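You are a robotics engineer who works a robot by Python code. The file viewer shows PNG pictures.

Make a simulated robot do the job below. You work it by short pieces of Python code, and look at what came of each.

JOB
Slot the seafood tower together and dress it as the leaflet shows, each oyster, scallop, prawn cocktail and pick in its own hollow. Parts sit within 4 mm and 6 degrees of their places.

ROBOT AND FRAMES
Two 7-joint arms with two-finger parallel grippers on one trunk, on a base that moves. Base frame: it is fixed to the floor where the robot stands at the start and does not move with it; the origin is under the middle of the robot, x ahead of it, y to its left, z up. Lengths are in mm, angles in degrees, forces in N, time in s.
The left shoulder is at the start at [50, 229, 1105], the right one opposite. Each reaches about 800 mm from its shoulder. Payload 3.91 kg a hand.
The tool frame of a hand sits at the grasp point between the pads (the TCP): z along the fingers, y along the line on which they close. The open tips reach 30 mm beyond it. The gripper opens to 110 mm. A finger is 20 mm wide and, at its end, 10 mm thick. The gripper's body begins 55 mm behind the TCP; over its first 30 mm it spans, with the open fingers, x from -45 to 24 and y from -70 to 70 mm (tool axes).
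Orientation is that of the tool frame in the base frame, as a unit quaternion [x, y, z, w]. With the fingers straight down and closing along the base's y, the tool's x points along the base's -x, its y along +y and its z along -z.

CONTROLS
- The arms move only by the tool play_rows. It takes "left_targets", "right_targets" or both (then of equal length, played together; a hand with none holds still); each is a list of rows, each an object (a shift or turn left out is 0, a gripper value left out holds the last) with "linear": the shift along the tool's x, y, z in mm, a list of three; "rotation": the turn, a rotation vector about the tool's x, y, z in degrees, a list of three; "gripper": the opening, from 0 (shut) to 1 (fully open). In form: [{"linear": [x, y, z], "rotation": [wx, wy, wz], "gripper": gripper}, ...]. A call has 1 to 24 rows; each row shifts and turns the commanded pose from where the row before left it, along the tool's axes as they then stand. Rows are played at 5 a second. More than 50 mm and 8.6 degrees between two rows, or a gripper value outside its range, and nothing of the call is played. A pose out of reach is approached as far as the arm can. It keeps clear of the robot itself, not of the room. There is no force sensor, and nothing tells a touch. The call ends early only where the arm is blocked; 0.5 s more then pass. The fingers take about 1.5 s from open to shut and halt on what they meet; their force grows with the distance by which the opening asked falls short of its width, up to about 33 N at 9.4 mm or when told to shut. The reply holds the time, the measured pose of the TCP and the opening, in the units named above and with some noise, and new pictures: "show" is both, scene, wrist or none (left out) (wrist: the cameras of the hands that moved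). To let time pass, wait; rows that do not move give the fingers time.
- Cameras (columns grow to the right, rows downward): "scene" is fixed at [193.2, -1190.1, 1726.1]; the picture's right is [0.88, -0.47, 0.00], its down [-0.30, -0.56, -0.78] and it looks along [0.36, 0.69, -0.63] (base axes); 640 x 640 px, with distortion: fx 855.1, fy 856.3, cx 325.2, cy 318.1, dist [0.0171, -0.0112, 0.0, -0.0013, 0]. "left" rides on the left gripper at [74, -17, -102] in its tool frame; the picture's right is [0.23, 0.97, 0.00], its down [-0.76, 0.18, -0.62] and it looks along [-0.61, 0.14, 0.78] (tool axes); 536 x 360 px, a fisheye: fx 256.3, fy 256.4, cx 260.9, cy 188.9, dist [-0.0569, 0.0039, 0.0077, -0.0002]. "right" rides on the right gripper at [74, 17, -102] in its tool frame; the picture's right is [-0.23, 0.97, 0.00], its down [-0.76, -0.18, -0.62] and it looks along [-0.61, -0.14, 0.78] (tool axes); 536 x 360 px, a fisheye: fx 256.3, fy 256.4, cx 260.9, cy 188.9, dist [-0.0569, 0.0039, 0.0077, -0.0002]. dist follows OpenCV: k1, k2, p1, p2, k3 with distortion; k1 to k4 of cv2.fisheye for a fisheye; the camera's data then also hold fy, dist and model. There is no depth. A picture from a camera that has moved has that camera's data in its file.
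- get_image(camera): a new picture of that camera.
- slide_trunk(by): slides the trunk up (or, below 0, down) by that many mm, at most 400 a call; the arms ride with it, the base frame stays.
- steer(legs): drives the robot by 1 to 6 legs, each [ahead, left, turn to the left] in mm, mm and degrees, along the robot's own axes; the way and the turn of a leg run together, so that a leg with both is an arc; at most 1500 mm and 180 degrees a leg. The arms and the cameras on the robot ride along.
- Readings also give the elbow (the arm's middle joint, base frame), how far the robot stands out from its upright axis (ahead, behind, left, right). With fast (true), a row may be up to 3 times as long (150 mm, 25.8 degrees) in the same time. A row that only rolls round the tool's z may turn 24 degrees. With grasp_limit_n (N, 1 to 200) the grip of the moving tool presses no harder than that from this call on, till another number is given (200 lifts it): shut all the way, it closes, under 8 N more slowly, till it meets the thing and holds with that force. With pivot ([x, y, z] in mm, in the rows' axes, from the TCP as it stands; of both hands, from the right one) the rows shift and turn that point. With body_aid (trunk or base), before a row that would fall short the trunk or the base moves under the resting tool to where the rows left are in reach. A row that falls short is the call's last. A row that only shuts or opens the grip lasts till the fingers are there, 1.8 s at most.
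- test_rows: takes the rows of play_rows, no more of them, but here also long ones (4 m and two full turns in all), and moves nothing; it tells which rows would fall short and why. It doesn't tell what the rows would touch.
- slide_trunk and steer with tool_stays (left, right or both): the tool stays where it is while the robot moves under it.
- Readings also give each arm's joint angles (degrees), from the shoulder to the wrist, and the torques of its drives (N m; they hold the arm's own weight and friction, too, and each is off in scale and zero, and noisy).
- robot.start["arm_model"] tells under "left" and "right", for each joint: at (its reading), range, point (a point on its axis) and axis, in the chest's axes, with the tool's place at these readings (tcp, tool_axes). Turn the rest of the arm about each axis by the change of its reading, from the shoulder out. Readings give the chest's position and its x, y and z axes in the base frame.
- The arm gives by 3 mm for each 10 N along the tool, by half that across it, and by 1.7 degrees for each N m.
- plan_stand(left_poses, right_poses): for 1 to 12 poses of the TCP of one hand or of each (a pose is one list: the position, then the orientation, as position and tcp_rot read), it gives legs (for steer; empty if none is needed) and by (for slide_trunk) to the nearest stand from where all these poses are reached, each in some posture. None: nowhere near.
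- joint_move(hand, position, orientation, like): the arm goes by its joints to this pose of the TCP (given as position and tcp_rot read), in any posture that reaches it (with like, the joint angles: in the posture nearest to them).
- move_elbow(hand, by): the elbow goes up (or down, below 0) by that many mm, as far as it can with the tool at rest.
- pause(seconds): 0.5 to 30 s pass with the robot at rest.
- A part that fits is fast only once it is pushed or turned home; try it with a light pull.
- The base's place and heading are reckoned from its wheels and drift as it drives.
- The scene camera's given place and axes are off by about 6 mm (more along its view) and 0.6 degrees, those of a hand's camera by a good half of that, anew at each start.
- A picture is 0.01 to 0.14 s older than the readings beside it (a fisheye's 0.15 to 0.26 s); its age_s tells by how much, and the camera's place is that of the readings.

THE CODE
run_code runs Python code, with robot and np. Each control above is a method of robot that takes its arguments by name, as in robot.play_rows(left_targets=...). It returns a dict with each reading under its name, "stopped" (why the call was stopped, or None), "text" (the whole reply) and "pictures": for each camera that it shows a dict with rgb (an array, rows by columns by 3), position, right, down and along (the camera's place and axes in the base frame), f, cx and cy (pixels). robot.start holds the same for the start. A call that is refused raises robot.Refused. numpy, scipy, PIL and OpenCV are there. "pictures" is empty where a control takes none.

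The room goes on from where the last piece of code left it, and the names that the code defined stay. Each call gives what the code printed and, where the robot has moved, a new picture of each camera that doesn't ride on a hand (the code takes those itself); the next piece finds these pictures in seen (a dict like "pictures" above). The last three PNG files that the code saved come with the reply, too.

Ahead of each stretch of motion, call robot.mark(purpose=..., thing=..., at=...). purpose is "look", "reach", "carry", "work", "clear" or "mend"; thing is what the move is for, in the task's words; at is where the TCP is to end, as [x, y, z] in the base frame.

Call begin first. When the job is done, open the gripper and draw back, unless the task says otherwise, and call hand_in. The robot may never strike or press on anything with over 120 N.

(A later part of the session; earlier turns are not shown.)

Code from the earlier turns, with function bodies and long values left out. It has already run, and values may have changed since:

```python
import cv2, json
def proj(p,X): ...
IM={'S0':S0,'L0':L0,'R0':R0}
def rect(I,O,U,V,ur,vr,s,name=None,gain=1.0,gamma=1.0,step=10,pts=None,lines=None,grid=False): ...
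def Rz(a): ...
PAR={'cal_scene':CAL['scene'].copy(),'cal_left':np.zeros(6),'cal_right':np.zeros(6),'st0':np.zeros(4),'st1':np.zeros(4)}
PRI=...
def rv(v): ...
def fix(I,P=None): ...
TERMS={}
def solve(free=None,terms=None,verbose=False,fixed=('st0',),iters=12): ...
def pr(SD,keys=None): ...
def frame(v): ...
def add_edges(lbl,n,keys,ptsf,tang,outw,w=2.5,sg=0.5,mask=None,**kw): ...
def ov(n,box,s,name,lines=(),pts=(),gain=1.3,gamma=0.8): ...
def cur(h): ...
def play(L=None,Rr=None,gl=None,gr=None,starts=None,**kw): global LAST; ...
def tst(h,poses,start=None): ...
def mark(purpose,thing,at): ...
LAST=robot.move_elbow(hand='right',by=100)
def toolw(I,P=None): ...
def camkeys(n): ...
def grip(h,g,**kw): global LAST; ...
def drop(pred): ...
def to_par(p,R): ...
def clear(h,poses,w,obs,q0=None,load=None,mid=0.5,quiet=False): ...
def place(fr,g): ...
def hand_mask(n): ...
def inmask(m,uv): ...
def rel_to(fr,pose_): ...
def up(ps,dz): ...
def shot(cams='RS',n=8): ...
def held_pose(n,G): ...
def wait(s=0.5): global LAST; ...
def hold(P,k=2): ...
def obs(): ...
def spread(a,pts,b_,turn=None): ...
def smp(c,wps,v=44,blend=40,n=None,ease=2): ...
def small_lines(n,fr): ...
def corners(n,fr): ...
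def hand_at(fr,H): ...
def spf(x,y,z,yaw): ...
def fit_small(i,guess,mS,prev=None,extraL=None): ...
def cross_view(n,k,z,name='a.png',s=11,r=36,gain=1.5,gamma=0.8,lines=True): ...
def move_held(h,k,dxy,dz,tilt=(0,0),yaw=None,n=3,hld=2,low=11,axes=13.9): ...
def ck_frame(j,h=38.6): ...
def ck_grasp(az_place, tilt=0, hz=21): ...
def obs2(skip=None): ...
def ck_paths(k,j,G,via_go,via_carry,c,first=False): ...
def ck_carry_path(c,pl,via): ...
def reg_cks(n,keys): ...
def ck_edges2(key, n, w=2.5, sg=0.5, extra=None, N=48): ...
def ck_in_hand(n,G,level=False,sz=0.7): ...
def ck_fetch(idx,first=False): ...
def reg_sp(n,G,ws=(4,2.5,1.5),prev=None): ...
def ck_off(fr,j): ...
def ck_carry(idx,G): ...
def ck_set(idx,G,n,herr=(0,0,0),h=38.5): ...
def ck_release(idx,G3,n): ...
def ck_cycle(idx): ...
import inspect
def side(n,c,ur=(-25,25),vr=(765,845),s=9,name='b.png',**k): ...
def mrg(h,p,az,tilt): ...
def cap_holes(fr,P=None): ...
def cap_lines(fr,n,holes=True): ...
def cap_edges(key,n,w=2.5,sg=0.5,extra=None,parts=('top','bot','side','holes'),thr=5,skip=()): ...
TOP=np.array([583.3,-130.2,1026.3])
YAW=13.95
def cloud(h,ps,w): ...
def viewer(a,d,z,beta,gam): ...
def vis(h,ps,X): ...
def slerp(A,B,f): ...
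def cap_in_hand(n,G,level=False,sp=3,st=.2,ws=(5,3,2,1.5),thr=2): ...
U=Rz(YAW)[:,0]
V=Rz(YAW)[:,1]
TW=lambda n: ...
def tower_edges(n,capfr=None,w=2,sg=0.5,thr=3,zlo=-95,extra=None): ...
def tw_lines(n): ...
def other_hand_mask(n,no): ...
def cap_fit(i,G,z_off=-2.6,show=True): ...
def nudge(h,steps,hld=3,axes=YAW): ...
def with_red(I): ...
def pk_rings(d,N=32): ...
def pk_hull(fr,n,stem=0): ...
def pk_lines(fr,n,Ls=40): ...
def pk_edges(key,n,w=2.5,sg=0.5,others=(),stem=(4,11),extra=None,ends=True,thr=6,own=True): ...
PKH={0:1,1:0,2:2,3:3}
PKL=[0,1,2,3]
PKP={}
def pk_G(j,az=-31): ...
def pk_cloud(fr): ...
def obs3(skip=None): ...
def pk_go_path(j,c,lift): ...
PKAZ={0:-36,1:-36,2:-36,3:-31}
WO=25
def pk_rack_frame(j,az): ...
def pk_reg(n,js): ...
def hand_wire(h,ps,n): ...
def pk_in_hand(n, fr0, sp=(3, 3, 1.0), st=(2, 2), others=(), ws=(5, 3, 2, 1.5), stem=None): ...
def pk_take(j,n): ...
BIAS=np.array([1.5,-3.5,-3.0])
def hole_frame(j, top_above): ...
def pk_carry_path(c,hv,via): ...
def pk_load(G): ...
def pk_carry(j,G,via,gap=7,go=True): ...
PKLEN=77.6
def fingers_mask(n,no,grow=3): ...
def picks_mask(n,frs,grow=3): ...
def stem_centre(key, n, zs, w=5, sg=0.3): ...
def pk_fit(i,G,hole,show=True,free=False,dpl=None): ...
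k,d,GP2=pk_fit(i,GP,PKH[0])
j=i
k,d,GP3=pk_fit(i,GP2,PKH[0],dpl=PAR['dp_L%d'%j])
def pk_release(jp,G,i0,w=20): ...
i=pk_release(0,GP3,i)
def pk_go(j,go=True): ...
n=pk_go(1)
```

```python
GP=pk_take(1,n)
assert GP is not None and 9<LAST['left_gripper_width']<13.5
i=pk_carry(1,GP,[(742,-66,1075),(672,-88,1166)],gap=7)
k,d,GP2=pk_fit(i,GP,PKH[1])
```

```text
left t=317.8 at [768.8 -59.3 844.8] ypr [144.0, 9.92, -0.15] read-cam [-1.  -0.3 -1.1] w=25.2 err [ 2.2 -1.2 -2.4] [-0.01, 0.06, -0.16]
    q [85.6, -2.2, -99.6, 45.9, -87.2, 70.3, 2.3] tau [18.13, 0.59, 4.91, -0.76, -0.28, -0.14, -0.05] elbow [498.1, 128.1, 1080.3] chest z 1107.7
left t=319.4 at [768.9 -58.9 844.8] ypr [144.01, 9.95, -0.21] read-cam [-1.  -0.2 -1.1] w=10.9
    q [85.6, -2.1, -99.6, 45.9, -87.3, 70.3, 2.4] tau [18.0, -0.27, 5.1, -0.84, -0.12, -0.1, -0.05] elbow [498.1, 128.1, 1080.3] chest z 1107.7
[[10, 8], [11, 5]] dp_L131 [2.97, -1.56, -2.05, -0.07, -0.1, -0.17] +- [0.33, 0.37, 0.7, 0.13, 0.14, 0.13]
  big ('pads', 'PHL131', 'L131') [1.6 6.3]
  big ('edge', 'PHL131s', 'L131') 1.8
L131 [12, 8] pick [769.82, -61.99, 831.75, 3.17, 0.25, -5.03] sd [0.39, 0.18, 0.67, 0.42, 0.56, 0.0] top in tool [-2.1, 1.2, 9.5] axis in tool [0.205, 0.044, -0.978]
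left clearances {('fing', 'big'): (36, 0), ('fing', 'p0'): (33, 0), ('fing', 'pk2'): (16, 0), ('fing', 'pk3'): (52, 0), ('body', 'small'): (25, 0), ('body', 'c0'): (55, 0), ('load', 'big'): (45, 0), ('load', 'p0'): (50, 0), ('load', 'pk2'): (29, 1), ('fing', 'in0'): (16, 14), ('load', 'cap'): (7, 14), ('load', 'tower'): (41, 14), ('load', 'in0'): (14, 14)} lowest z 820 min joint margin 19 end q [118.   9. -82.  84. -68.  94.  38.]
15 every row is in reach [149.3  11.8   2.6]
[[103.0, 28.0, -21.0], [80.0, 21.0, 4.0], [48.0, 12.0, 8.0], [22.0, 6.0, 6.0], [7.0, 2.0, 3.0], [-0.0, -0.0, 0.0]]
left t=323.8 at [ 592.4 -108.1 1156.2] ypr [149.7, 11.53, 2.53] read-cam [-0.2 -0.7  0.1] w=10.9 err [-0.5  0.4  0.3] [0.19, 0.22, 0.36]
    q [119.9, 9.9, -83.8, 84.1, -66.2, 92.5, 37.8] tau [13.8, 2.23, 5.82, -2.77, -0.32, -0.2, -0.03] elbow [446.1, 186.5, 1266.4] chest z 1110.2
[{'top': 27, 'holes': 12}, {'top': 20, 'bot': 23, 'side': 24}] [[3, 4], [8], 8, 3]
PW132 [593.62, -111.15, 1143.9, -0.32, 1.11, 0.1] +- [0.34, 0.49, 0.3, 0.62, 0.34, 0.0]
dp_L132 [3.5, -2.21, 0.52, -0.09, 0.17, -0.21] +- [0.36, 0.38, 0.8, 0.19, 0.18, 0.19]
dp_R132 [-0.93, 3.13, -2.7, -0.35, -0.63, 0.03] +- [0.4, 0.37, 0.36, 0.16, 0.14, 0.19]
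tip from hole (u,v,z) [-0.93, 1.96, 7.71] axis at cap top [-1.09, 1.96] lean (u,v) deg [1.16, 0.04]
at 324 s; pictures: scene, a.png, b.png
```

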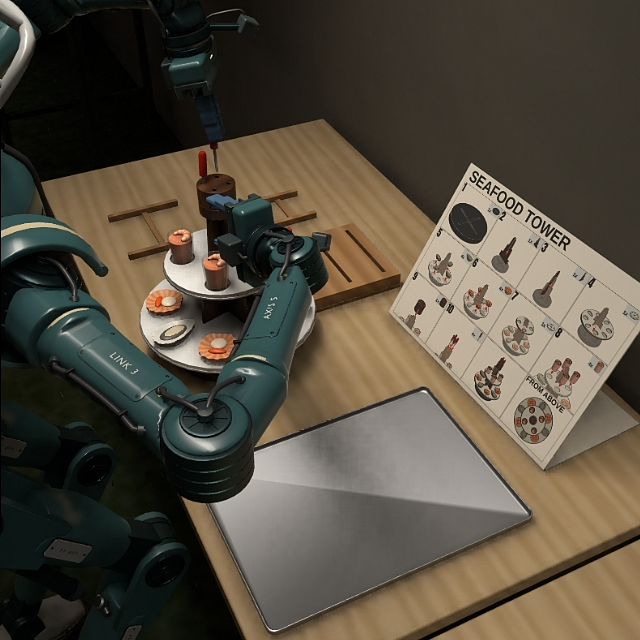

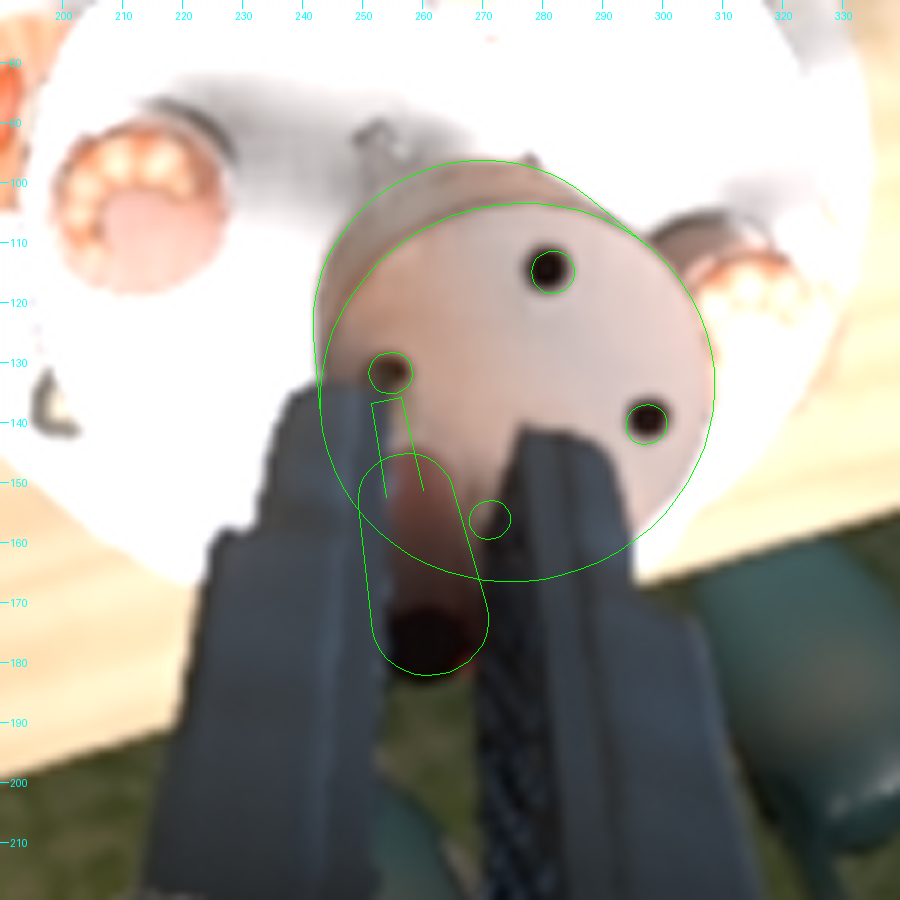

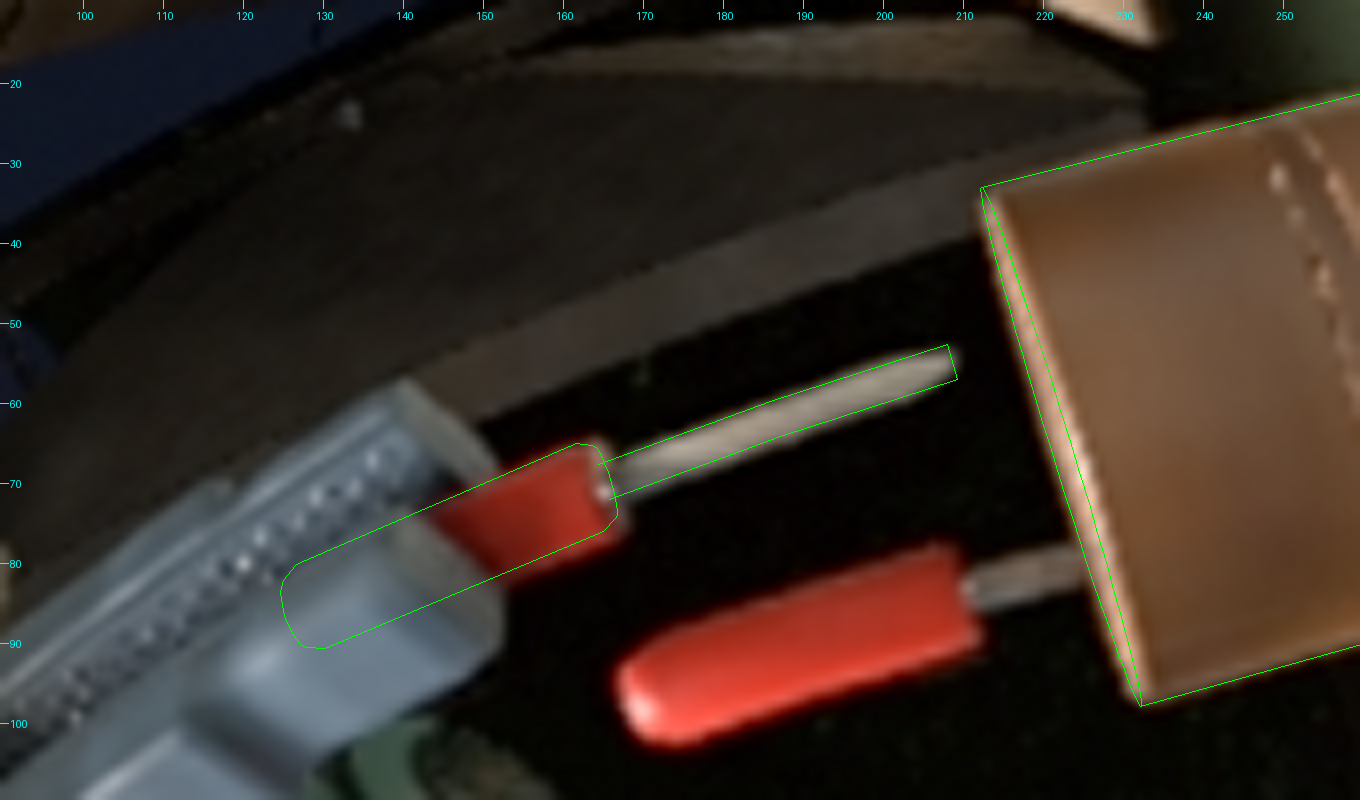

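```python
def flatten(G):
    a0,A0=-G[1].T@G[0],G[1].T.copy(); z=A0[:,2].copy(); z2=z*[1,0,1]; z2/=np.linalg.norm(z2); D=rv(np.degrees(np.cross(z,z2))); A=D@A0; a=a0*[1,0,1]
    return (-A.T@a,A.T)
def pk_in_hand(n,fr0,sp=(3,3,1.0),st=(2,2),ws=(4,3,2,1.5)):
    k='PH'+n; p,R=toolw(IM[n]); PAR[k]=to_par(*held_pose(n,flatten(rel_to(fr0,(p,R))))); PRI[k]=(PAR[k].copy(),np.array([*sp,*st,.001]))
    def pads(P):
        a,A=frame(P[k]); return np.array([(a-9*A[:,2]-p)@R[:,1]/0.1,np.degrees(A[:,2]@R[:,1])/0.05])
    TERMS[('pads',k,n)]=([k],pads)
    for rep,w in enumerate(ws): c_=pk_edges(k,n,w=w,stem=None,own=False,extra=lambda uv,X:uv[:,0]>255.5); SD=solve(free=[k],terms=lambda l:l[2]==n,verbose=rep==len(ws)-1)
    drop(lambda l:k in TERMS[l][0]); a,A=frame(PAR[k]); print(n,c_,'pick',PAR[k].round(2).tolist(),'sd',SD[k].round(2).tolist(),'top in tool',(R.T@(a-p)).round(1).tolist(),'axis in tool',(R.T@A[:,2]).round(3).tolist())
    return flatten(rel_to((a,A),(p,R))),k
a,A=frame(PAR['pk1']); GP,_=pk_in_hand('L131',(a,A@Rz(PKAZ[1]+31)),sp=(3,3,.7),st=(.7,.7))
def hole_pts(n,js,sg=0.15):
    I=IM[n]; g=np.asarray(I['rgb'],np.float32).mean(2); F=fix(I); out=0
    for j in js:
        uv=proj(F,cap_holes(frame(PAR['CAP']))[j])[0]; rad=3.1*F['f']/np.linalg.norm(cap_holes(frame(PAR['CAP']))[j]-F['position'])
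        yy,xx=np.mgrid[:g.shape[0],:g.shape[1]]; m=np.hypot(xx-uv[0],yy-uv[1])<rad+3; j0=np.argmin(np.where(m,cv2.GaussianBlur(g,(0,0),1.5),999)); uv=np.array([xx.flat[j0],yy.flat[j0]],float)
        for it in range(4):
            r_=np.hypot(xx-uv[0],yy-uv[1]); ringm=(r_>rad+1)&(r_<rad+2.5); cf=np.linalg.lstsq(np.c_[xx[ringm],yy[ringm],np.ones(ringm.sum())],g[ringm],rcond=None)[0]; bg=cf[0]*xx+cf[1]*yy+cf[2]
            wv=np.clip(1-g/np.maximum(bg,20)-0.15,0,0.5)*(r_<rad+1); uv=np.array([(wv*xx).sum(),(wv*yy).sum()])/wv.sum()
        TERMS[('edge','hole%d'%j,n)]=(camkeys(n),lambda P,j=j,uv=uv:(proj(fix(IM[n],P),cap_holes(frame(P['CAP']),P)[j])[0]-uv)/sg); out+=1
    return out
def pk_fit(i,G,hole,show=True,dpl=None,holes=None):
    nl,nr='L%d'%i,'R%d'%i; k='PW%d'%i; js=[x for x in range(4) if x not in [hole]+[PKH[y] for y in PKP]] if holes is None else holes
    PAR['dp_'+nl]=np.r_[BIAS,0,0,0] if dpl is None else dpl.copy(); PRI['dp_'+nl]=(np.r_[BIAS,0,0,0],np.array([3,3,1.5,.2,.2,.3]))
    PAR['dp_'+nr]=PAR['dp_R123'].copy(); PRI['dp_'+nr]=(PAR['dp_R123'].copy(),np.array([2,1,2,.2,.2,.2]))
    for w in (5,3,2,1.5):
        hp=held_pose(nl,G); ml=picks_mask(nl,list(PKP.values())+[hp],5); mr=picks_mask(nr,list(PKP.values())+[hp],3)
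        c_=[cap_edges('CAP',nl,w=w,thr=3,sg=1.0,parts=('top',),extra=lambda uv,X:~inmask(ml,uv)),hole_pts(nl,js),cap_edges('CAP',nr,w=min(w,3),thr=2,parts=('top','bot','side'),extra=lambda uv,X:~inmask(mr,uv))]
        solve(free=['dp_'+nl,'dp_'+nr],terms=lambda l:l[2] in (nl,nr))
    PAR[k]=to_par(*held_pose(nl,G)); PRI[k]=(PAR[k].copy(),np.array([9,9,9,9,9,.001]))
    def tie(P):
        p,R=toolw(IM[nl],P); a,A=frame(P[k]); a0,A0=-G[1].T@G[0],G[1].T[:,2]
        return np.r_[(R.T@(a-p)-a0)/[1.,.15,1.],np.degrees(R.T@A[:,2]-A0)[:2]/[1.2,.15]]
    TERMS[('tie',k,nl)]=([k,'dp_'+nl],tie)
    for rep,w in enumerate((4,3,2,1.5,1.5)):
        fr=frame(PAR[k]); fm=fingers_mask(nr,nl)|picks_mask(nr,list(PKP.values()) if hole in (0,1) and False else [f for f in PKP.values() if np.linalg.norm(f[0][:2]-fix(IM[nr])['position'][:2])<np.linalg.norm(fr[0][:2]-fix(IM[nr])['position'][:2])-10])
        zs=np.arange(42,PKLEN-4,4.); zs=zs[fr[0][2]-zs>PAR['CAP'][2]+5]
        c2=[pk_edges(k,nl,w=min(w,2),stem=None,own=False,sg=0.8,extra=lambda uv,X:uv[:,0]>255.5),pk_edges(k,nr,w=w,stem=None,ends=False,extra=lambda uv,X:~inmask(fm,uv)),stem_centre(k,nr,zs)]
        I=IM[nr]; F=fix(I); e=F['position']-fr[0]; e-=fr[1][:,2]*(e@fr[1][:,2]); e/=np.linalg.norm(e); old=I.get('spl'); I['spl']=with_red(I); l_=np.cross(fr[1][:,2],e); off=np.array([e*np.sqrt(5.5**2-s*s)+l_*s for s in (-3,0,3)])
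        def fb(P,off=off):
            a,A=frame(P[k]); return a-A[:,2]*P['pkdim'][1]+off
        c2.append(int(add_edges(k+'b',nr,[k],fb,np.tile(l_,(3,1)),np.tile(-fr[1][:,2],(3,1)),w=w+1,sg=0.5,pol=-1,mode='max',thr=6))); I['spl']=old
        SD=solve(free=[k,'dp_'+nl,'dp_'+nr],terms=lambda l:l[2] in (nl,nr),verbose=rep==4)
    drop(lambda l:l[2] in (nl,nr)); print(c_,c2); pr(SD)
    a,A=frame(PAR[k]); tip=a-PKLEN*A[:,2]; H_=cap_holes(frame(PAR['CAP']))[hole]; d=Rz(YAW).T@(tip-H_); at=Rz(YAW).T@(a+A[:,2]*(H_[2]-a[2])/A[2,2]-H_); tl=np.degrees(Rz(YAW).T@A[:,2])[:2]
    print('tip from hole (u,v,z)',d.round(2).tolist(),'axis at cap top',at[:2].round(2).tolist(),'lean (u,v) deg',tl.round(2).tolist())
    if show:
        ov(nl,(200,80,330,200),7,'a.png',lines=cap_lines('CAP',nl)+pk_lines(k,nl,PKLEN-38.1),gain=1.2,gamma=0.9)
        ov(nr,(90,10,260,120),8,'b.png',lines=cap_lines('CAP',nr,False)+pk_lines(k,nr,PKLEN-38.1),gain=1.6,gamma=0.75)
    return k,d,flatten(rel_to((a,A),toolw(IM[nl])))
k,d,GP2=pk_fit(i,GP,PKH[1])
```

```text
L131 [8, 6] pick [769.94, -60.59, 831.44, 0.4, 0.56, -5.01] sd [0.28, 0.18, 0.55, 0.24, 0.39, 0.0] top in tool [-2.9, -0.0, 9.7] axis in tool [0.185, 0.0, -0.983]
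  big ('edge', 'hole2', 'L132') [0.2 5. ]
  big ('edge', 'hole3', 'L132') [7.4 0.7]
[{'top': 27}, 2, {'top': 20, 'bot': 23, 'side': 24}] [[9, 6], [6], 8, 3]
PW132 [593.57, -110.57, 1143.48, -2.56, 0.88, 0.02] +- [0.34, 0.4, 0.3, 0.33, 0.35, 0.0]
dp_L132 [2.58, -2.25, -1.33, -0.09, 0.14, -0.36] +- [0.35, 0.38, 0.69, 0.19, 0.18, 0.28]
dp_R132 [-0.91, 3.15, -2.73, -0.34, -0.65, 0.07] +- [0.4, 0.37, 0.36, 0.16, 0.14, 0.19]
tip from hole (u,v,z) [-1.26, -0.49, 7.37] axis at cap top [-1.45, -0.78] lean (u,v) deg [1.47, 2.28]
at 324 s; pictures: a.png, b.png
```

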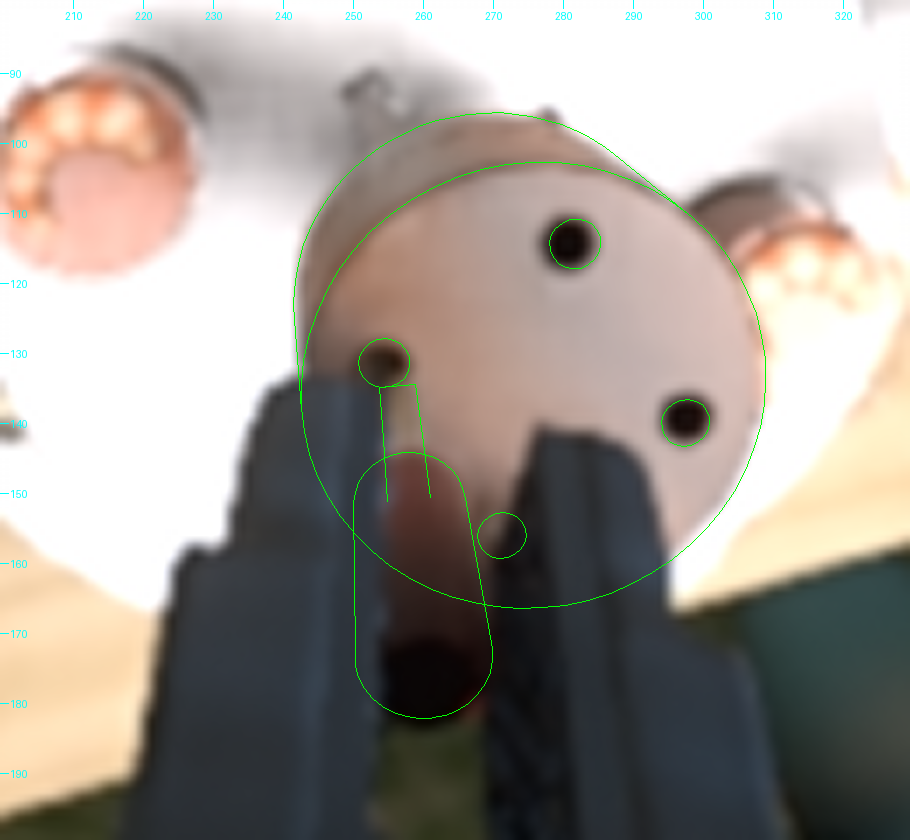

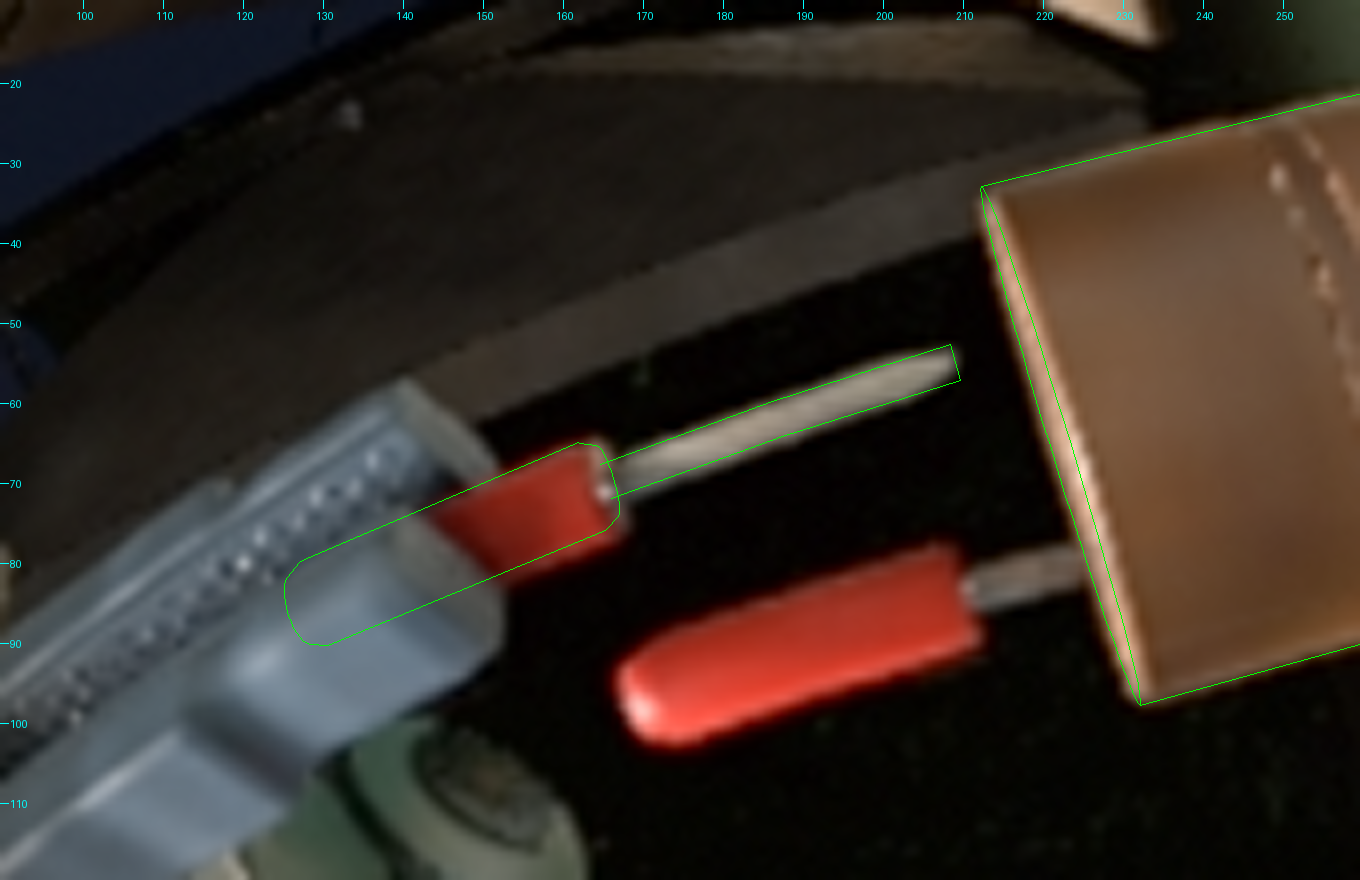

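```python
src=inspect.getsource(pk_fit).replace("solve(free=['dp_'+nl,'dp_'+nr],terms","PRI['CAP']=(PAR['CAP'].copy(),np.array([.001]*5+[3])); solve(free=['dp_'+nl,'dp_'+nr,'CAP'],terms").replace("free=[k,'dp_'+nl,'dp_'+nr]","free=[k,'dp_'+nl,'dp_'+nr,'CAP']").replace("[3,3,1.5,.2,.2,.3]","[3,3,1.5,.2,.2,.2]")
PKFIT_SRC=src; exec(src)
k,d,GP2=pk_fit(i,GP,PKH[1],holes=[0,2,3],show=False)
def pk_align(k,d,dz):
    move_held('left',k,(-d[0],-d[1]),dz,tilt=(0,0),n=3,hld=3,low=PKLEN,axes=YAW)
pk_align(k,d,-2.5)
j=i; i=shot('LR',12); k,d,GP3=pk_fit(i,GP2,PKH[1],dpl=PAR['dp_L%d'%j])
```

```text
big ('edge', 'hole2', 'L132') [-0.2  6. ]
  big ('edge', 'hole3', 'L132') [6.2 1.6]
[{'top': 26}, 3, {'top': 20, 'bot': 23, 'side': 24}] [[9, 6], [6], 8, 3]
PW132 [593.62, -110.81, 1143.39, -2.52, 0.89, 0.09] +- [0.34, 0.35, 0.29, 0.33, 0.35, 0.0]
dp_L132 [2.47, -2.45, -1.88, -0.08, 0.12, -0.23] +- [0.33, 0.34, 0.56, 0.19, 0.18, 0.18]
dp_R132 [-0.91, 3.17, -2.74, -0.34, -0.64, 0.07] +- [0.4, 0.37, 0.36, 0.16, 0.13, 0.19]
CAP [583.67, -129.77, 1058.6, 0.0, -0.0, 14.56] +- [0.0, 0.0, 0.0, 0.0, 0.0, 3.0]
tip from hole (u,v,z) [-1.2, -0.75, 7.27] axis at cap top [-1.39, -1.03] lean (u,v) deg [1.47, 2.23]
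left t=325.0 at [ 593.2 -110.3 1153.9] ypr [149.15, 11.02, -0.15] read-cam [-1.4 -1.7 -0.9] w=10.9 err [1.1 0.6 0.1] [-0.0, -0.01, -0.03]
    q [120.7, 8.3, -84.8, 83.8, -67.3, 93.2, 38.1] tau [13.34, 2.94, 6.51, -2.73, -0.28, -0.06, -0.07] elbow [445.5, 180.4, 1268.9] chest z 1110.2
  big ('edge', 'hole2', 'L133') [-1.7  2.8]
[{'top': 24}, 2, {'top': 20, 'bot': 23, 'side': 24}] [[7, 6], [7], 8, 3]
PW133 [593.22, -113.99, 1140.8, -0.37, -0.81, 0.07] +- [0.33, 0.38, 0.28, 0.33, 0.35, 0.0]
dp_L133 [1.61, -4.1, -2.71, -0.02, 0.02, -0.22] +- [0.33, 0.34, 0.67, 0.19, 0.18, 0.18]
dp_R133 [-0.86, 3.07, -2.7, -0.35, -0.57, 0.04] +- [0.4, 0.37, 0.36, 0.16, 0.13, 0.19]
CAP [583.67, -129.77, 1058.6, 0.0, -0.0, 14.61] +- [0.0, 0.0, 0.0, 0.0, 0.0, 3.0]
tip from hole (u,v,z) [0.58, -1.47, 4.61] axis at cap top [0.64, -1.51] lean (u,v) deg [-0.69, 0.55]
at 325 s; pictures: scene, a.png, b.png
```

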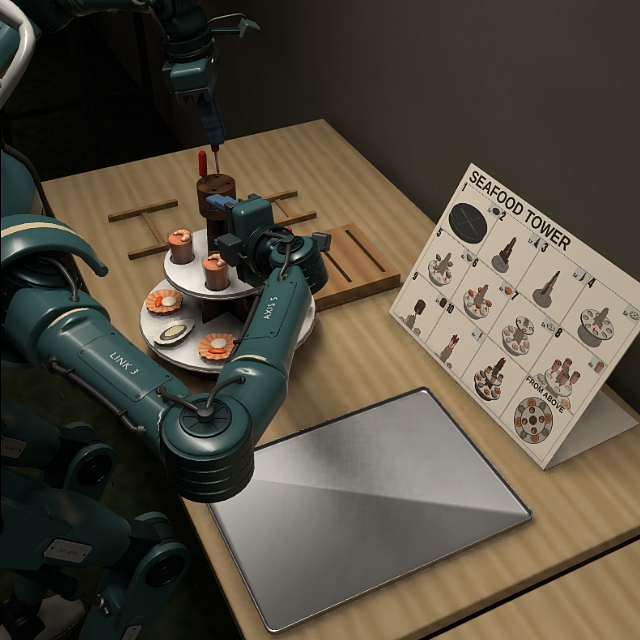

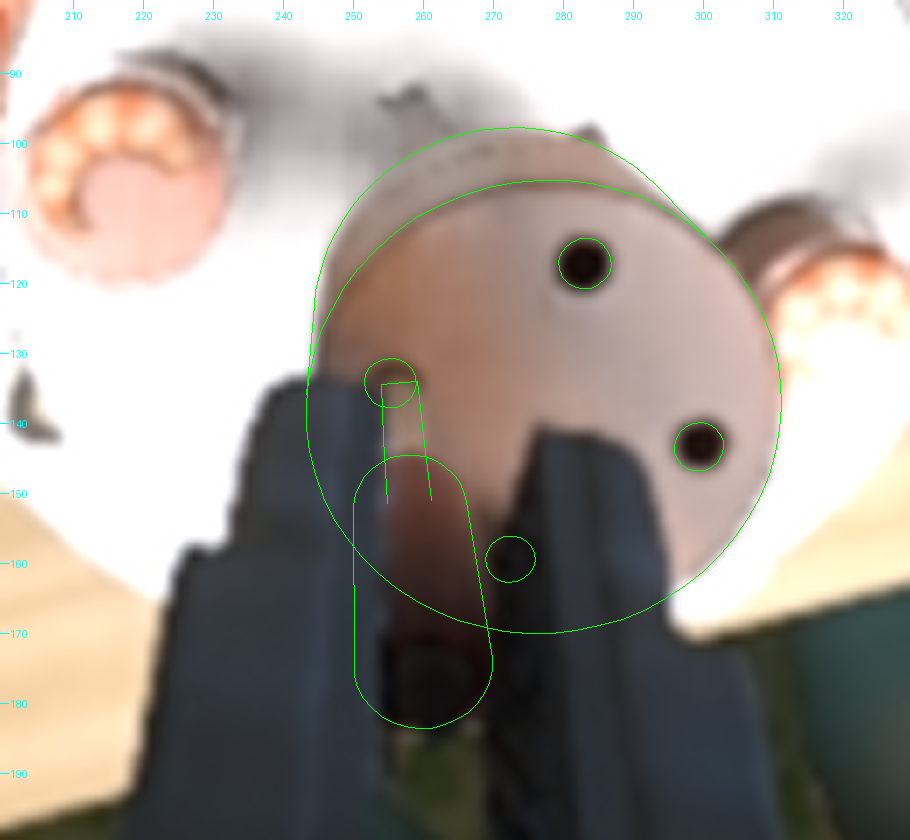

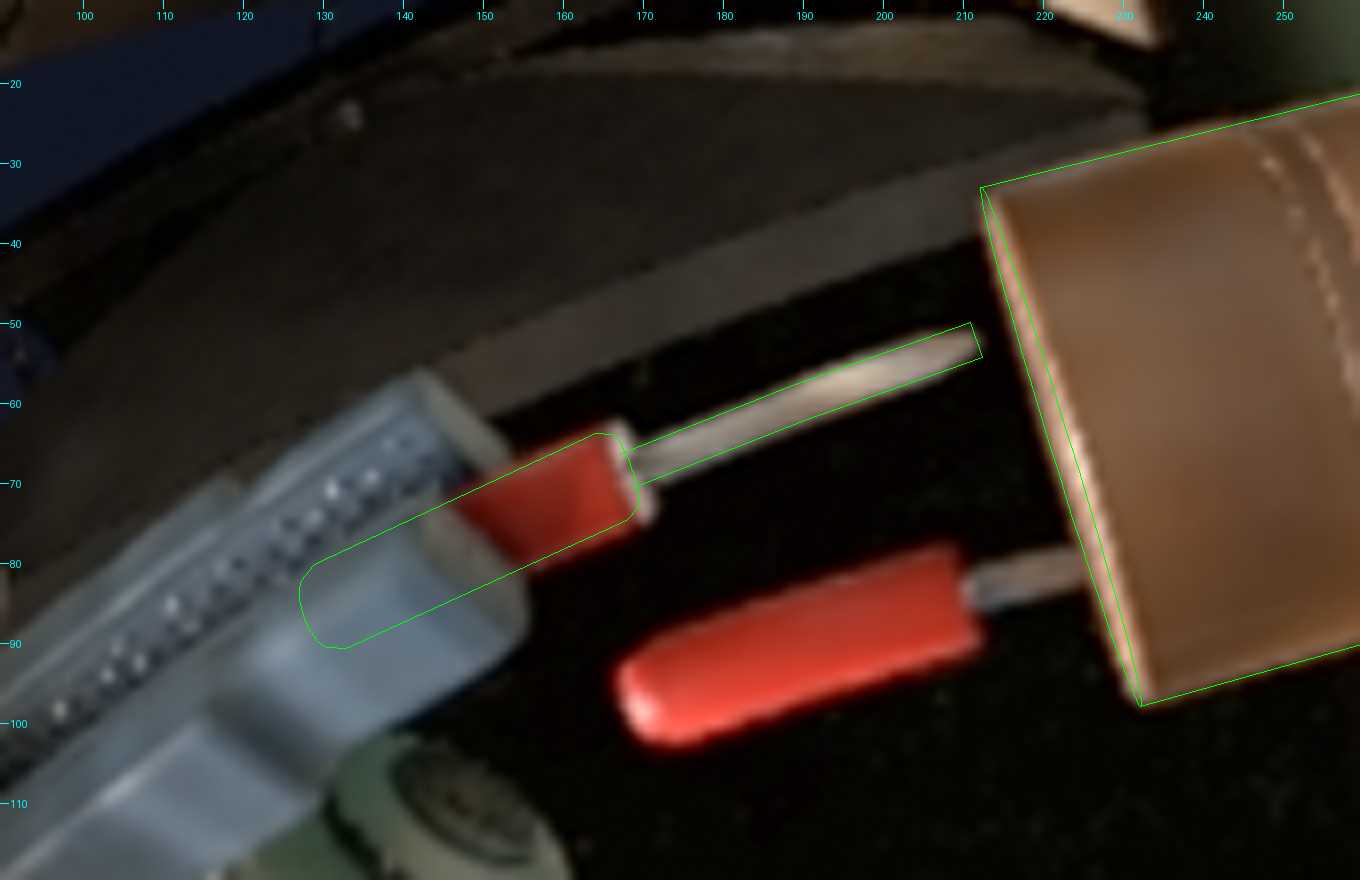

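```python
def pk_enter(jp,G,i0,d,cor):
    nudge('left',[(0.7*cor[0],0.7*cor[1],-0.2*d[2]),(cor[0],cor[1],-0.6*d[2]),(cor[0],cor[1],-d[2]-1.5),(cor[0],cor[1],-d[2]-5.5)],hld=2)
    i=shot('LR',12); k,d2,G2=pk_fit(i,G,PKH[jp],dpl=PAR['dp_L%d'%i0]); return i,d2,G2
def pk_home(jp,G,i0,d,cor=(0,0)):
    D=-26.3-d[2]; nudge('left',[(f*cor[0],f*cor[1],f*D) for f in (0.22,0.5,0.76,0.93,1)],hld=2)
    i=shot('LR',12); k,d2,G2=pk_fit(i,G,PKH[jp],dpl=PAR['dp_L%d'%i0]); return i,d2,G2
i,d,GP3=pk_enter(1,GP2,i,d,(-0.3,0.9))
if d[2]<-3 and np.hypot(d[0],d[1])<1.6: i,d,GP3=pk_home(1,GP2,i,d,cor=(0.5-0.5*d[0],-0.3*d[1]))
```

```text
left t=326.3 at [ 592.1 -110.8 1145.8] ypr [149.07, 11.14, -0.13] read-cam [-1.7 -1.2 -2.3] w=10.9 err [-0.6 -1.3  2. ] [-0.07, -0.1, -0.08]
    q [120.0, 8.9, -85.2, 85.4, -67.9, 92.3, 38.8] tau [13.57, 3.14, 6.38, -3.1, -0.24, -0.07, -0.04] elbow [445.4, 182.2, 1266.5] chest z 1110.2
  big ('edge', 'hole2', 'L134') [-1.1  2.4]
  big ('edge', 'hole3', 'L134') [ 2.6 -0.3]
  big ('edge', 'PW134s', 'R134') 1.9
[{'top': 24}, 2, {'top': 20, 'bot': 23, 'side': 24}] [[9, 6], [7], 7, 3]
PW134 [592.72, -112.98, 1131.63, -0.18, -0.39, -0.01] +- [0.32, 0.35, 0.27, 0.33, 0.37, 0.0]
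dp_L134 [2.06, -2.51, -3.26, -0.01, 0.05, -0.24] +- [0.31, 0.32, 0.64, 0.2, 0.18, 0.18]
dp_R134 [-0.8, 3.08, -2.71, -0.34, -0.61, 0.05] +- [0.4, 0.37, 0.36, 0.16, 0.14, 0.19]
CAP [583.67, -129.77, 1058.6, 0.0, -0.0, 14.73] +- [0.0, 0.0, 0.0, 0.0, 0.0, 3.0]
tip from hole (u,v,z) [-0.11, -0.01, -4.57] axis at cap top [-0.14, 0.01] lean (u,v) deg [-0.34, 0.27]
left t=327.8 at [ 591.6 -108.5 1123.6] ypr [149.01, 11.2, -0.19] read-cam [-0.  -1.5 -2. ] w=10.9 err [-1.   2.2 -0.4] [0.02, -0.08, -0.06]
    q [118.1, 9.7, -86.5, 88.4, -69.6, 90.0, 40.2] tau [12.34, 2.47, 5.69, -2.53, -0.25, -0.04, -0.01] elbow [451.2, 185.6, 1255.1] chest z 1110.3
  big ('edge', 'PW135s', 'R135') [-1.2  1.6  1.4 -3.5]
[{'top': 23}, 2, {'top': 19, 'bot': 24, 'side': 24}] [[9, 6], [4], 2, 3]
PW135 [592.93, -112.55, 1110.07, 0.32, 0.24, -0.06] +- [0.33, 0.29, 0.29, 0.38, 0.52, 0.0]
dp_L135 [2.47, -4.26, -2.39, 0.01, -0.0, -0.2] +- [0.28, 0.24, 0.57, 0.2, 0.19, 0.17]
dp_R135 [-0.85, 2.92, -2.86, -0.34, -0.57, 0.03] +- [0.4, 0.38, 0.36, 0.16, 0.15, 0.19]
CAP [583.67, -129.77, 1058.6, 0.0, -0.0, 14.76] +- [0.0, 0.0, 0.0, 0.0, 0.0, 3.0]
tip from hole (u,v,z) [-0.47, 1.21, -26.13] axis at cap top [-0.4, 1.04] lean (u,v) deg [0.16, -0.37]
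at 328 s; pictures: scene, a.png, b.png
```

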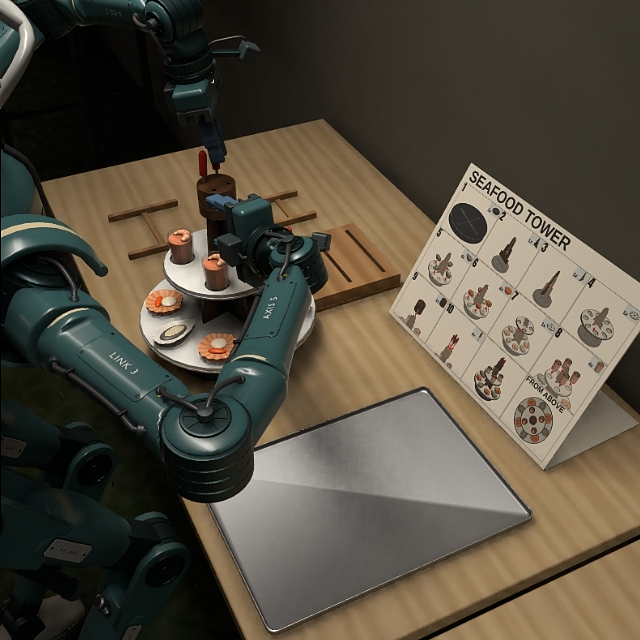

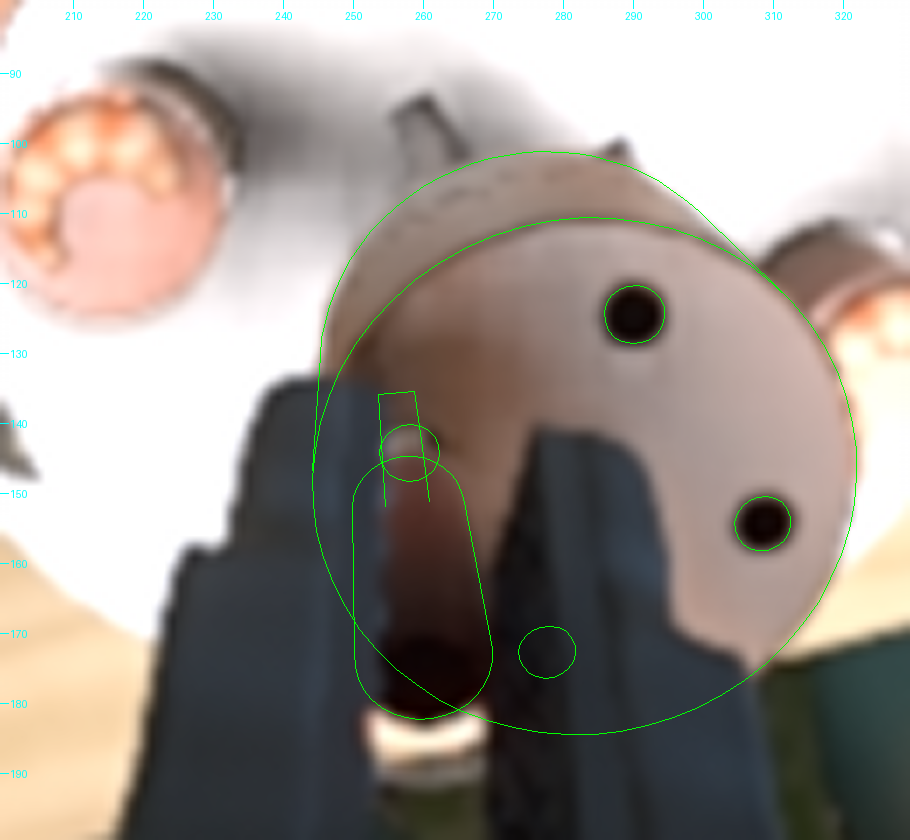

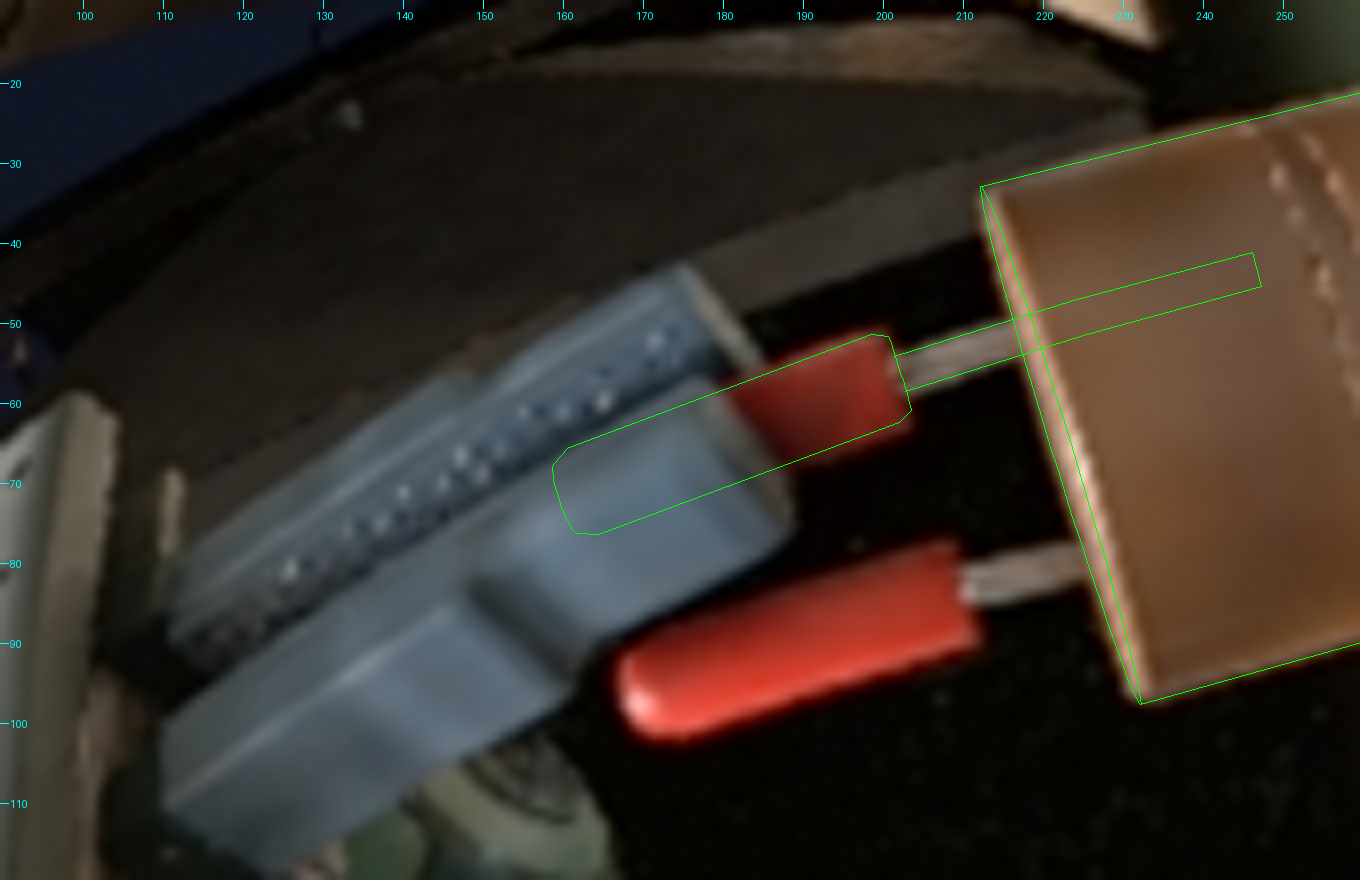

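```python
def pk_release(jp,w=19.5):
    mark('clear','pick',cur('left')[0]+[0,0,42]); grip('left',w/110); PKP[jp]=hole_frame(PKH[jp],51.4)
pk_release(1); n=pk_go(2)
```

```text
left t=328.4 at [ 591.8 -110.7 1121.5] ypr [149.12, 11.19, -0.12] read-cam [ 0.2 -0.1  0.5] w=19.8
    q [118.1, 9.7, -86.5, 88.6, -69.6, 89.9, 40.2] tau [12.91, 2.98, 6.65, -2.92, -0.29, -0.06, -0.04] elbow [449.7, 187.2, 1256.8] chest z 1110.2
left clearances {('fing', 'in0'): (16, 0), ('fing', 'in1'): (13, 1), ('body', 'in1'): (57, 4), ('fing', 'pk3'): (10, 13), ('body', 'small'): (44, 13), ('fing', 'big'): (42, 13), ('fing', 'p0'): (51, 13), ('fing', 'rack'): (34, 13)} lowest z 813 min joint margin 21 end q [  86.    0. -101.   44.  -85.   73.   -3.]
14 every row is in reach [[0.0, 0.0, 12.0], [1.0, 1.0, 35.0], [25.0, 14.0, 34.0], [55.0, 32.0, 25.0], [83.0, 47.0, 11.0]]
left t=331.7 at [772.7 -20.7 876. ] ypr [143.59, 7.03, -0.06] read-cam [ 1.2 -0.9  0.2] w=24.7 err [1.4 0.5 0.2] [0.03, -0.06, -0.4]
    q [88.8, 0.9, -98.7, 45.3, -84.6, 75.9, -2.3] tau [18.52, 0.51, 5.14, -0.67, -0.1, -0.02, -0.05] elbow [495.7, 146.3, 1100.1] chest z 1110.2
[[20, 10], [0, 0]] dp_L136 [3.22, -2.93, 0.97, 0.01, -0.04, -0.0] +- [0.49, 0.25, 1.09, 0.14, 0.15, 0.15]
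at 332 s; pictures: scene, a.png, b.png
```

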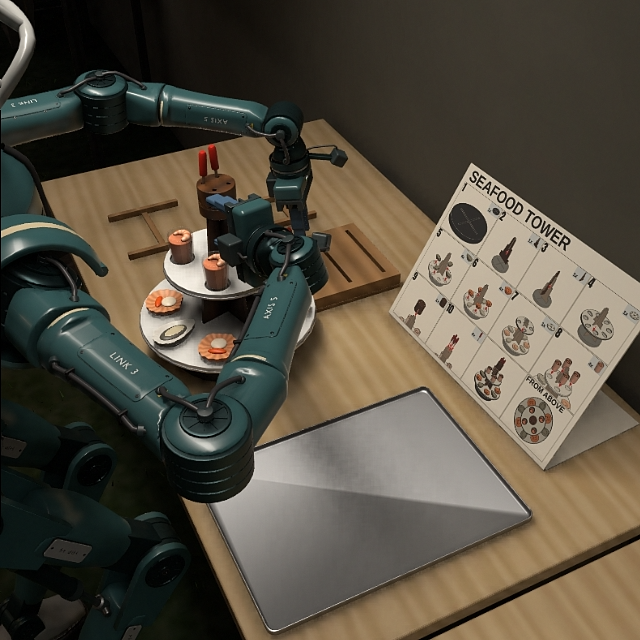

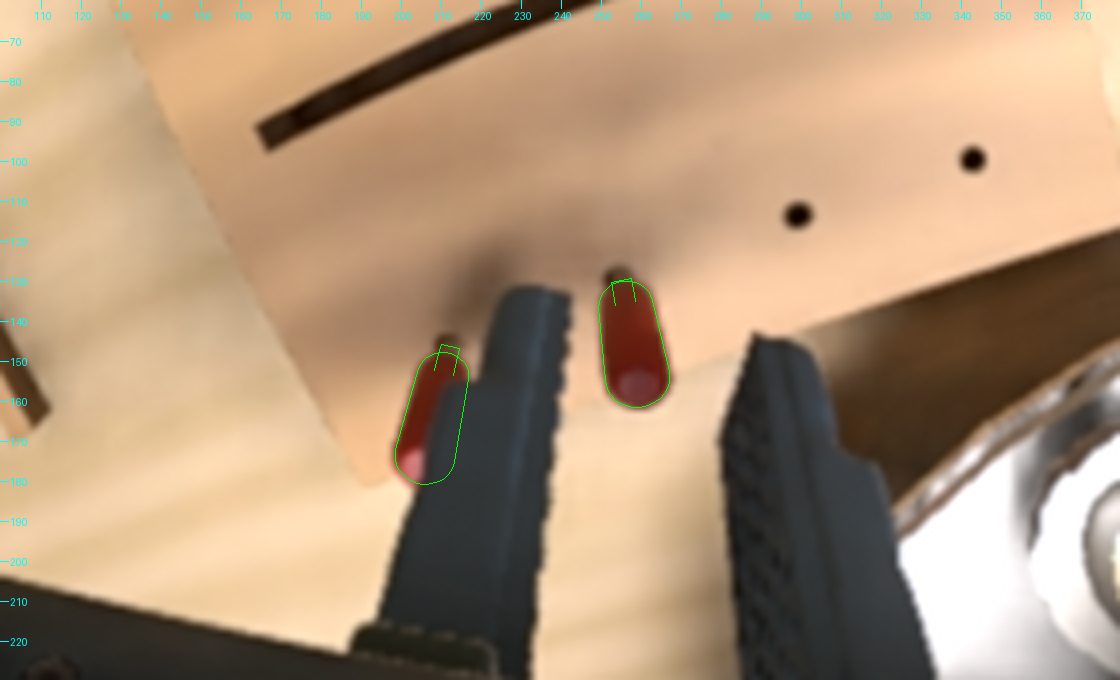

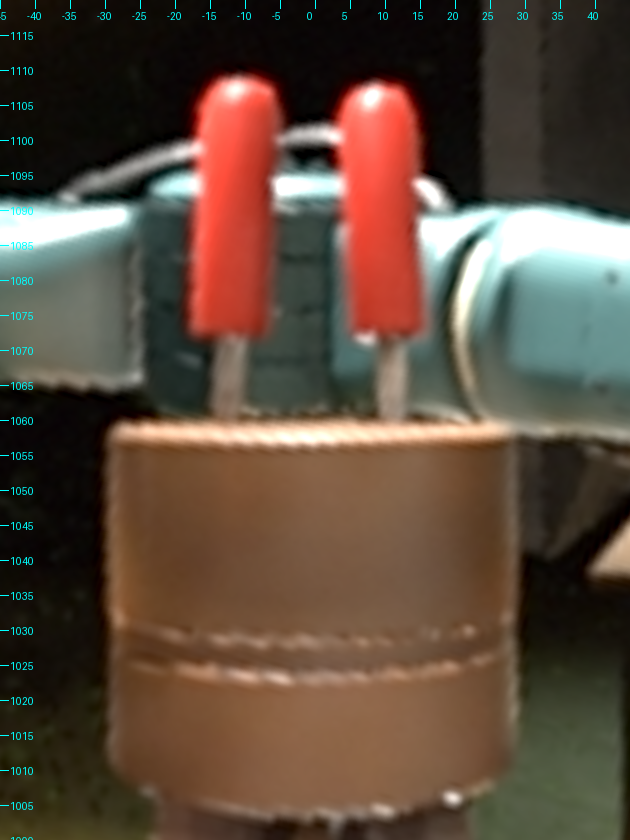

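```python
def dark_dot(n,X,r=3.0):
    I=IM[n]; g=np.asarray(I['rgb'],np.float32).mean(2); F=fix(I); uv=proj(F,X)[0]; rad=r*F['f']/np.linalg.norm(X-F['position']); yy,xx=np.mgrid[:g.shape[0],:g.shape[1]]
    m=np.hypot(xx-uv[0],yy-uv[1])<rad+4; j0=np.argmin(np.where(m,cv2.GaussianBlur(g,(0,0),1.5),999)); uv=np.array([xx.flat[j0],yy.flat[j0]],float)
    for it in range(4):
        r_=np.hypot(xx-uv[0],yy-uv[1]); bg=np.median(g[(r_>rad+1)&(r_<rad+2.5)]); wv=np.clip(1-g/bg-0.15,0,0.5)*(r_<rad+1); uv=np.array([(wv*xx).sum(),(wv*yy).sum()])/wv.sum()
    return uv
def pk_reg(n,js):
    PRI['dp_'+n]=(np.array([2.5,-2.5,-1.5,0,0,0]),np.array([2.5,2.5,1.5,.15,.15,.15])); PAR['dp_'+n]=PRI['dp_'+n][0].copy(); hm=hand_mask(n)
    for x in range(4):
        if x not in js and not inmask(hm,proj(fix(IM[n]),PAR['X_pk%d'%x]))[0]:
            uv=dark_dot(n,PAR['X_pk%d'%x]); TERMS[('edge','dot%d'%x,n)]=(camkeys(n),lambda P,x=x,uv=uv:(proj(fix(IM[n],P),P['X_pk%d'%x])[0]-uv)/0.4)
    for rep,w in enumerate((6,4,3,2,1.5)):
        c_=[pk_edges('pk%d'%j,n,w=w,stem=None) for j in js]; SD=solve(free=['dp_'+n],terms=lambda l:l[0]=='edge' and l[2]==n,verbose=rep==4)
    drop(lambda l:l[0]=='edge' and l[2]==n); print(c_,end=' '); pr(SD)
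pk_reg(n,PKL)
GP=pk_take(2,n)
assert GP is not None and 9<LAST['left_gripper_width']<13.5
PKP[0]=(hole_frame(PKH[0],51.3)[0]+2.5*U+2.5*V,rv(2.2*V-2.2*U)); PKP[1]=(hole_frame(PKH[1],51.3)[0]-3*U,rv(-2.7*V))
pk_carry(2,GP,[(745,-35,1070),(668,-128,1168)],gap=7,go=False)
```

```text
[[20, 10], [0, 0]] dp_L136 [3.23, -2.94, 0.99, 0.01, -0.04, -0.01] +- [0.35, 0.22, 0.7, 0.14, 0.14, 0.13]
left t=333.0 at [768.4 -18.8 843.7] ypr [144.04, 6.99, -0.19] read-cam [ 0.6 -1.9 -1.1] w=24.7 err [-0.4 -1.3 -0.4] [0.1, 0.03, 0.0]
    q [85.8, 1.3, -99.9, 46.0, -86.0, 72.9, -1.4] tau [18.55, 0.38, 5.2, -0.59, -0.19, -0.1, 0.03] elbow [495.6, 147.5, 1083.0] chest z 1110.2
left t=334.5 at [770.1 -16.2 843.5] ypr [144.07, 6.96, -0.17] read-cam [-1.6 -3.   0.1] w=11.1
    q [85.9, 1.4, -99.9, 46.0, -86.0, 73.0, -1.3] tau [17.26, -1.12, 6.01, -0.24, 0.57, -0.04, -0.05] elbow [491.8, 150.2, 1084.2] chest z 1110.2
[[10, 10]] dp_L137 [2.55, -4.48, 0.2, 0.04, -0.05, -0.01] +- [0.39, 0.42, 0.79, 0.14, 0.14, 0.15]
L137 [8, 7] pick [771.5, -21.28, 831.15, 0.75, 0.83, -5.0] sd [0.33, 0.21, 0.55, 0.29, 0.48, 0.0] top in tool [-1.6, -0.1, 11.2] axis in tool [0.139, 0.0, -0.99]
left clearances {('fing', 'big'): (51, 0), ('fing', 'p0'): (59, 0), ('fing', 'pk3'): (13, 0), ('body', 'small'): (45, 0), ('load', 'pk3'): (27, 1), ('load', 'cap'): (8, 15), ('fing', 'in0'): (17, 15), ('fing', 'in1'): (20, 14), ('load', 'tower'): (40, 15), ('load', 'in0'): (19, 15), ('load', 'in1'): (20, 13), ('fing', 'rh'): (56, 15), ('load', 'rh'): (58, 15)} lowest z 819 min joint margin 15 end q [120.   2. -82.  80. -67.  97.  42.]
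16 every row is in reach [149.1   8.    0. ]
[[110.0, 32.0, -8.0], [87.0, 14.0, 9.0], [50.0, 8.0, 8.0], [23.0, 4.0, 6.0], [7.0, 1.0, 3.0], [0.0, 0.0, 0.0]]
at 335 s; pictures: scene, a.png
```

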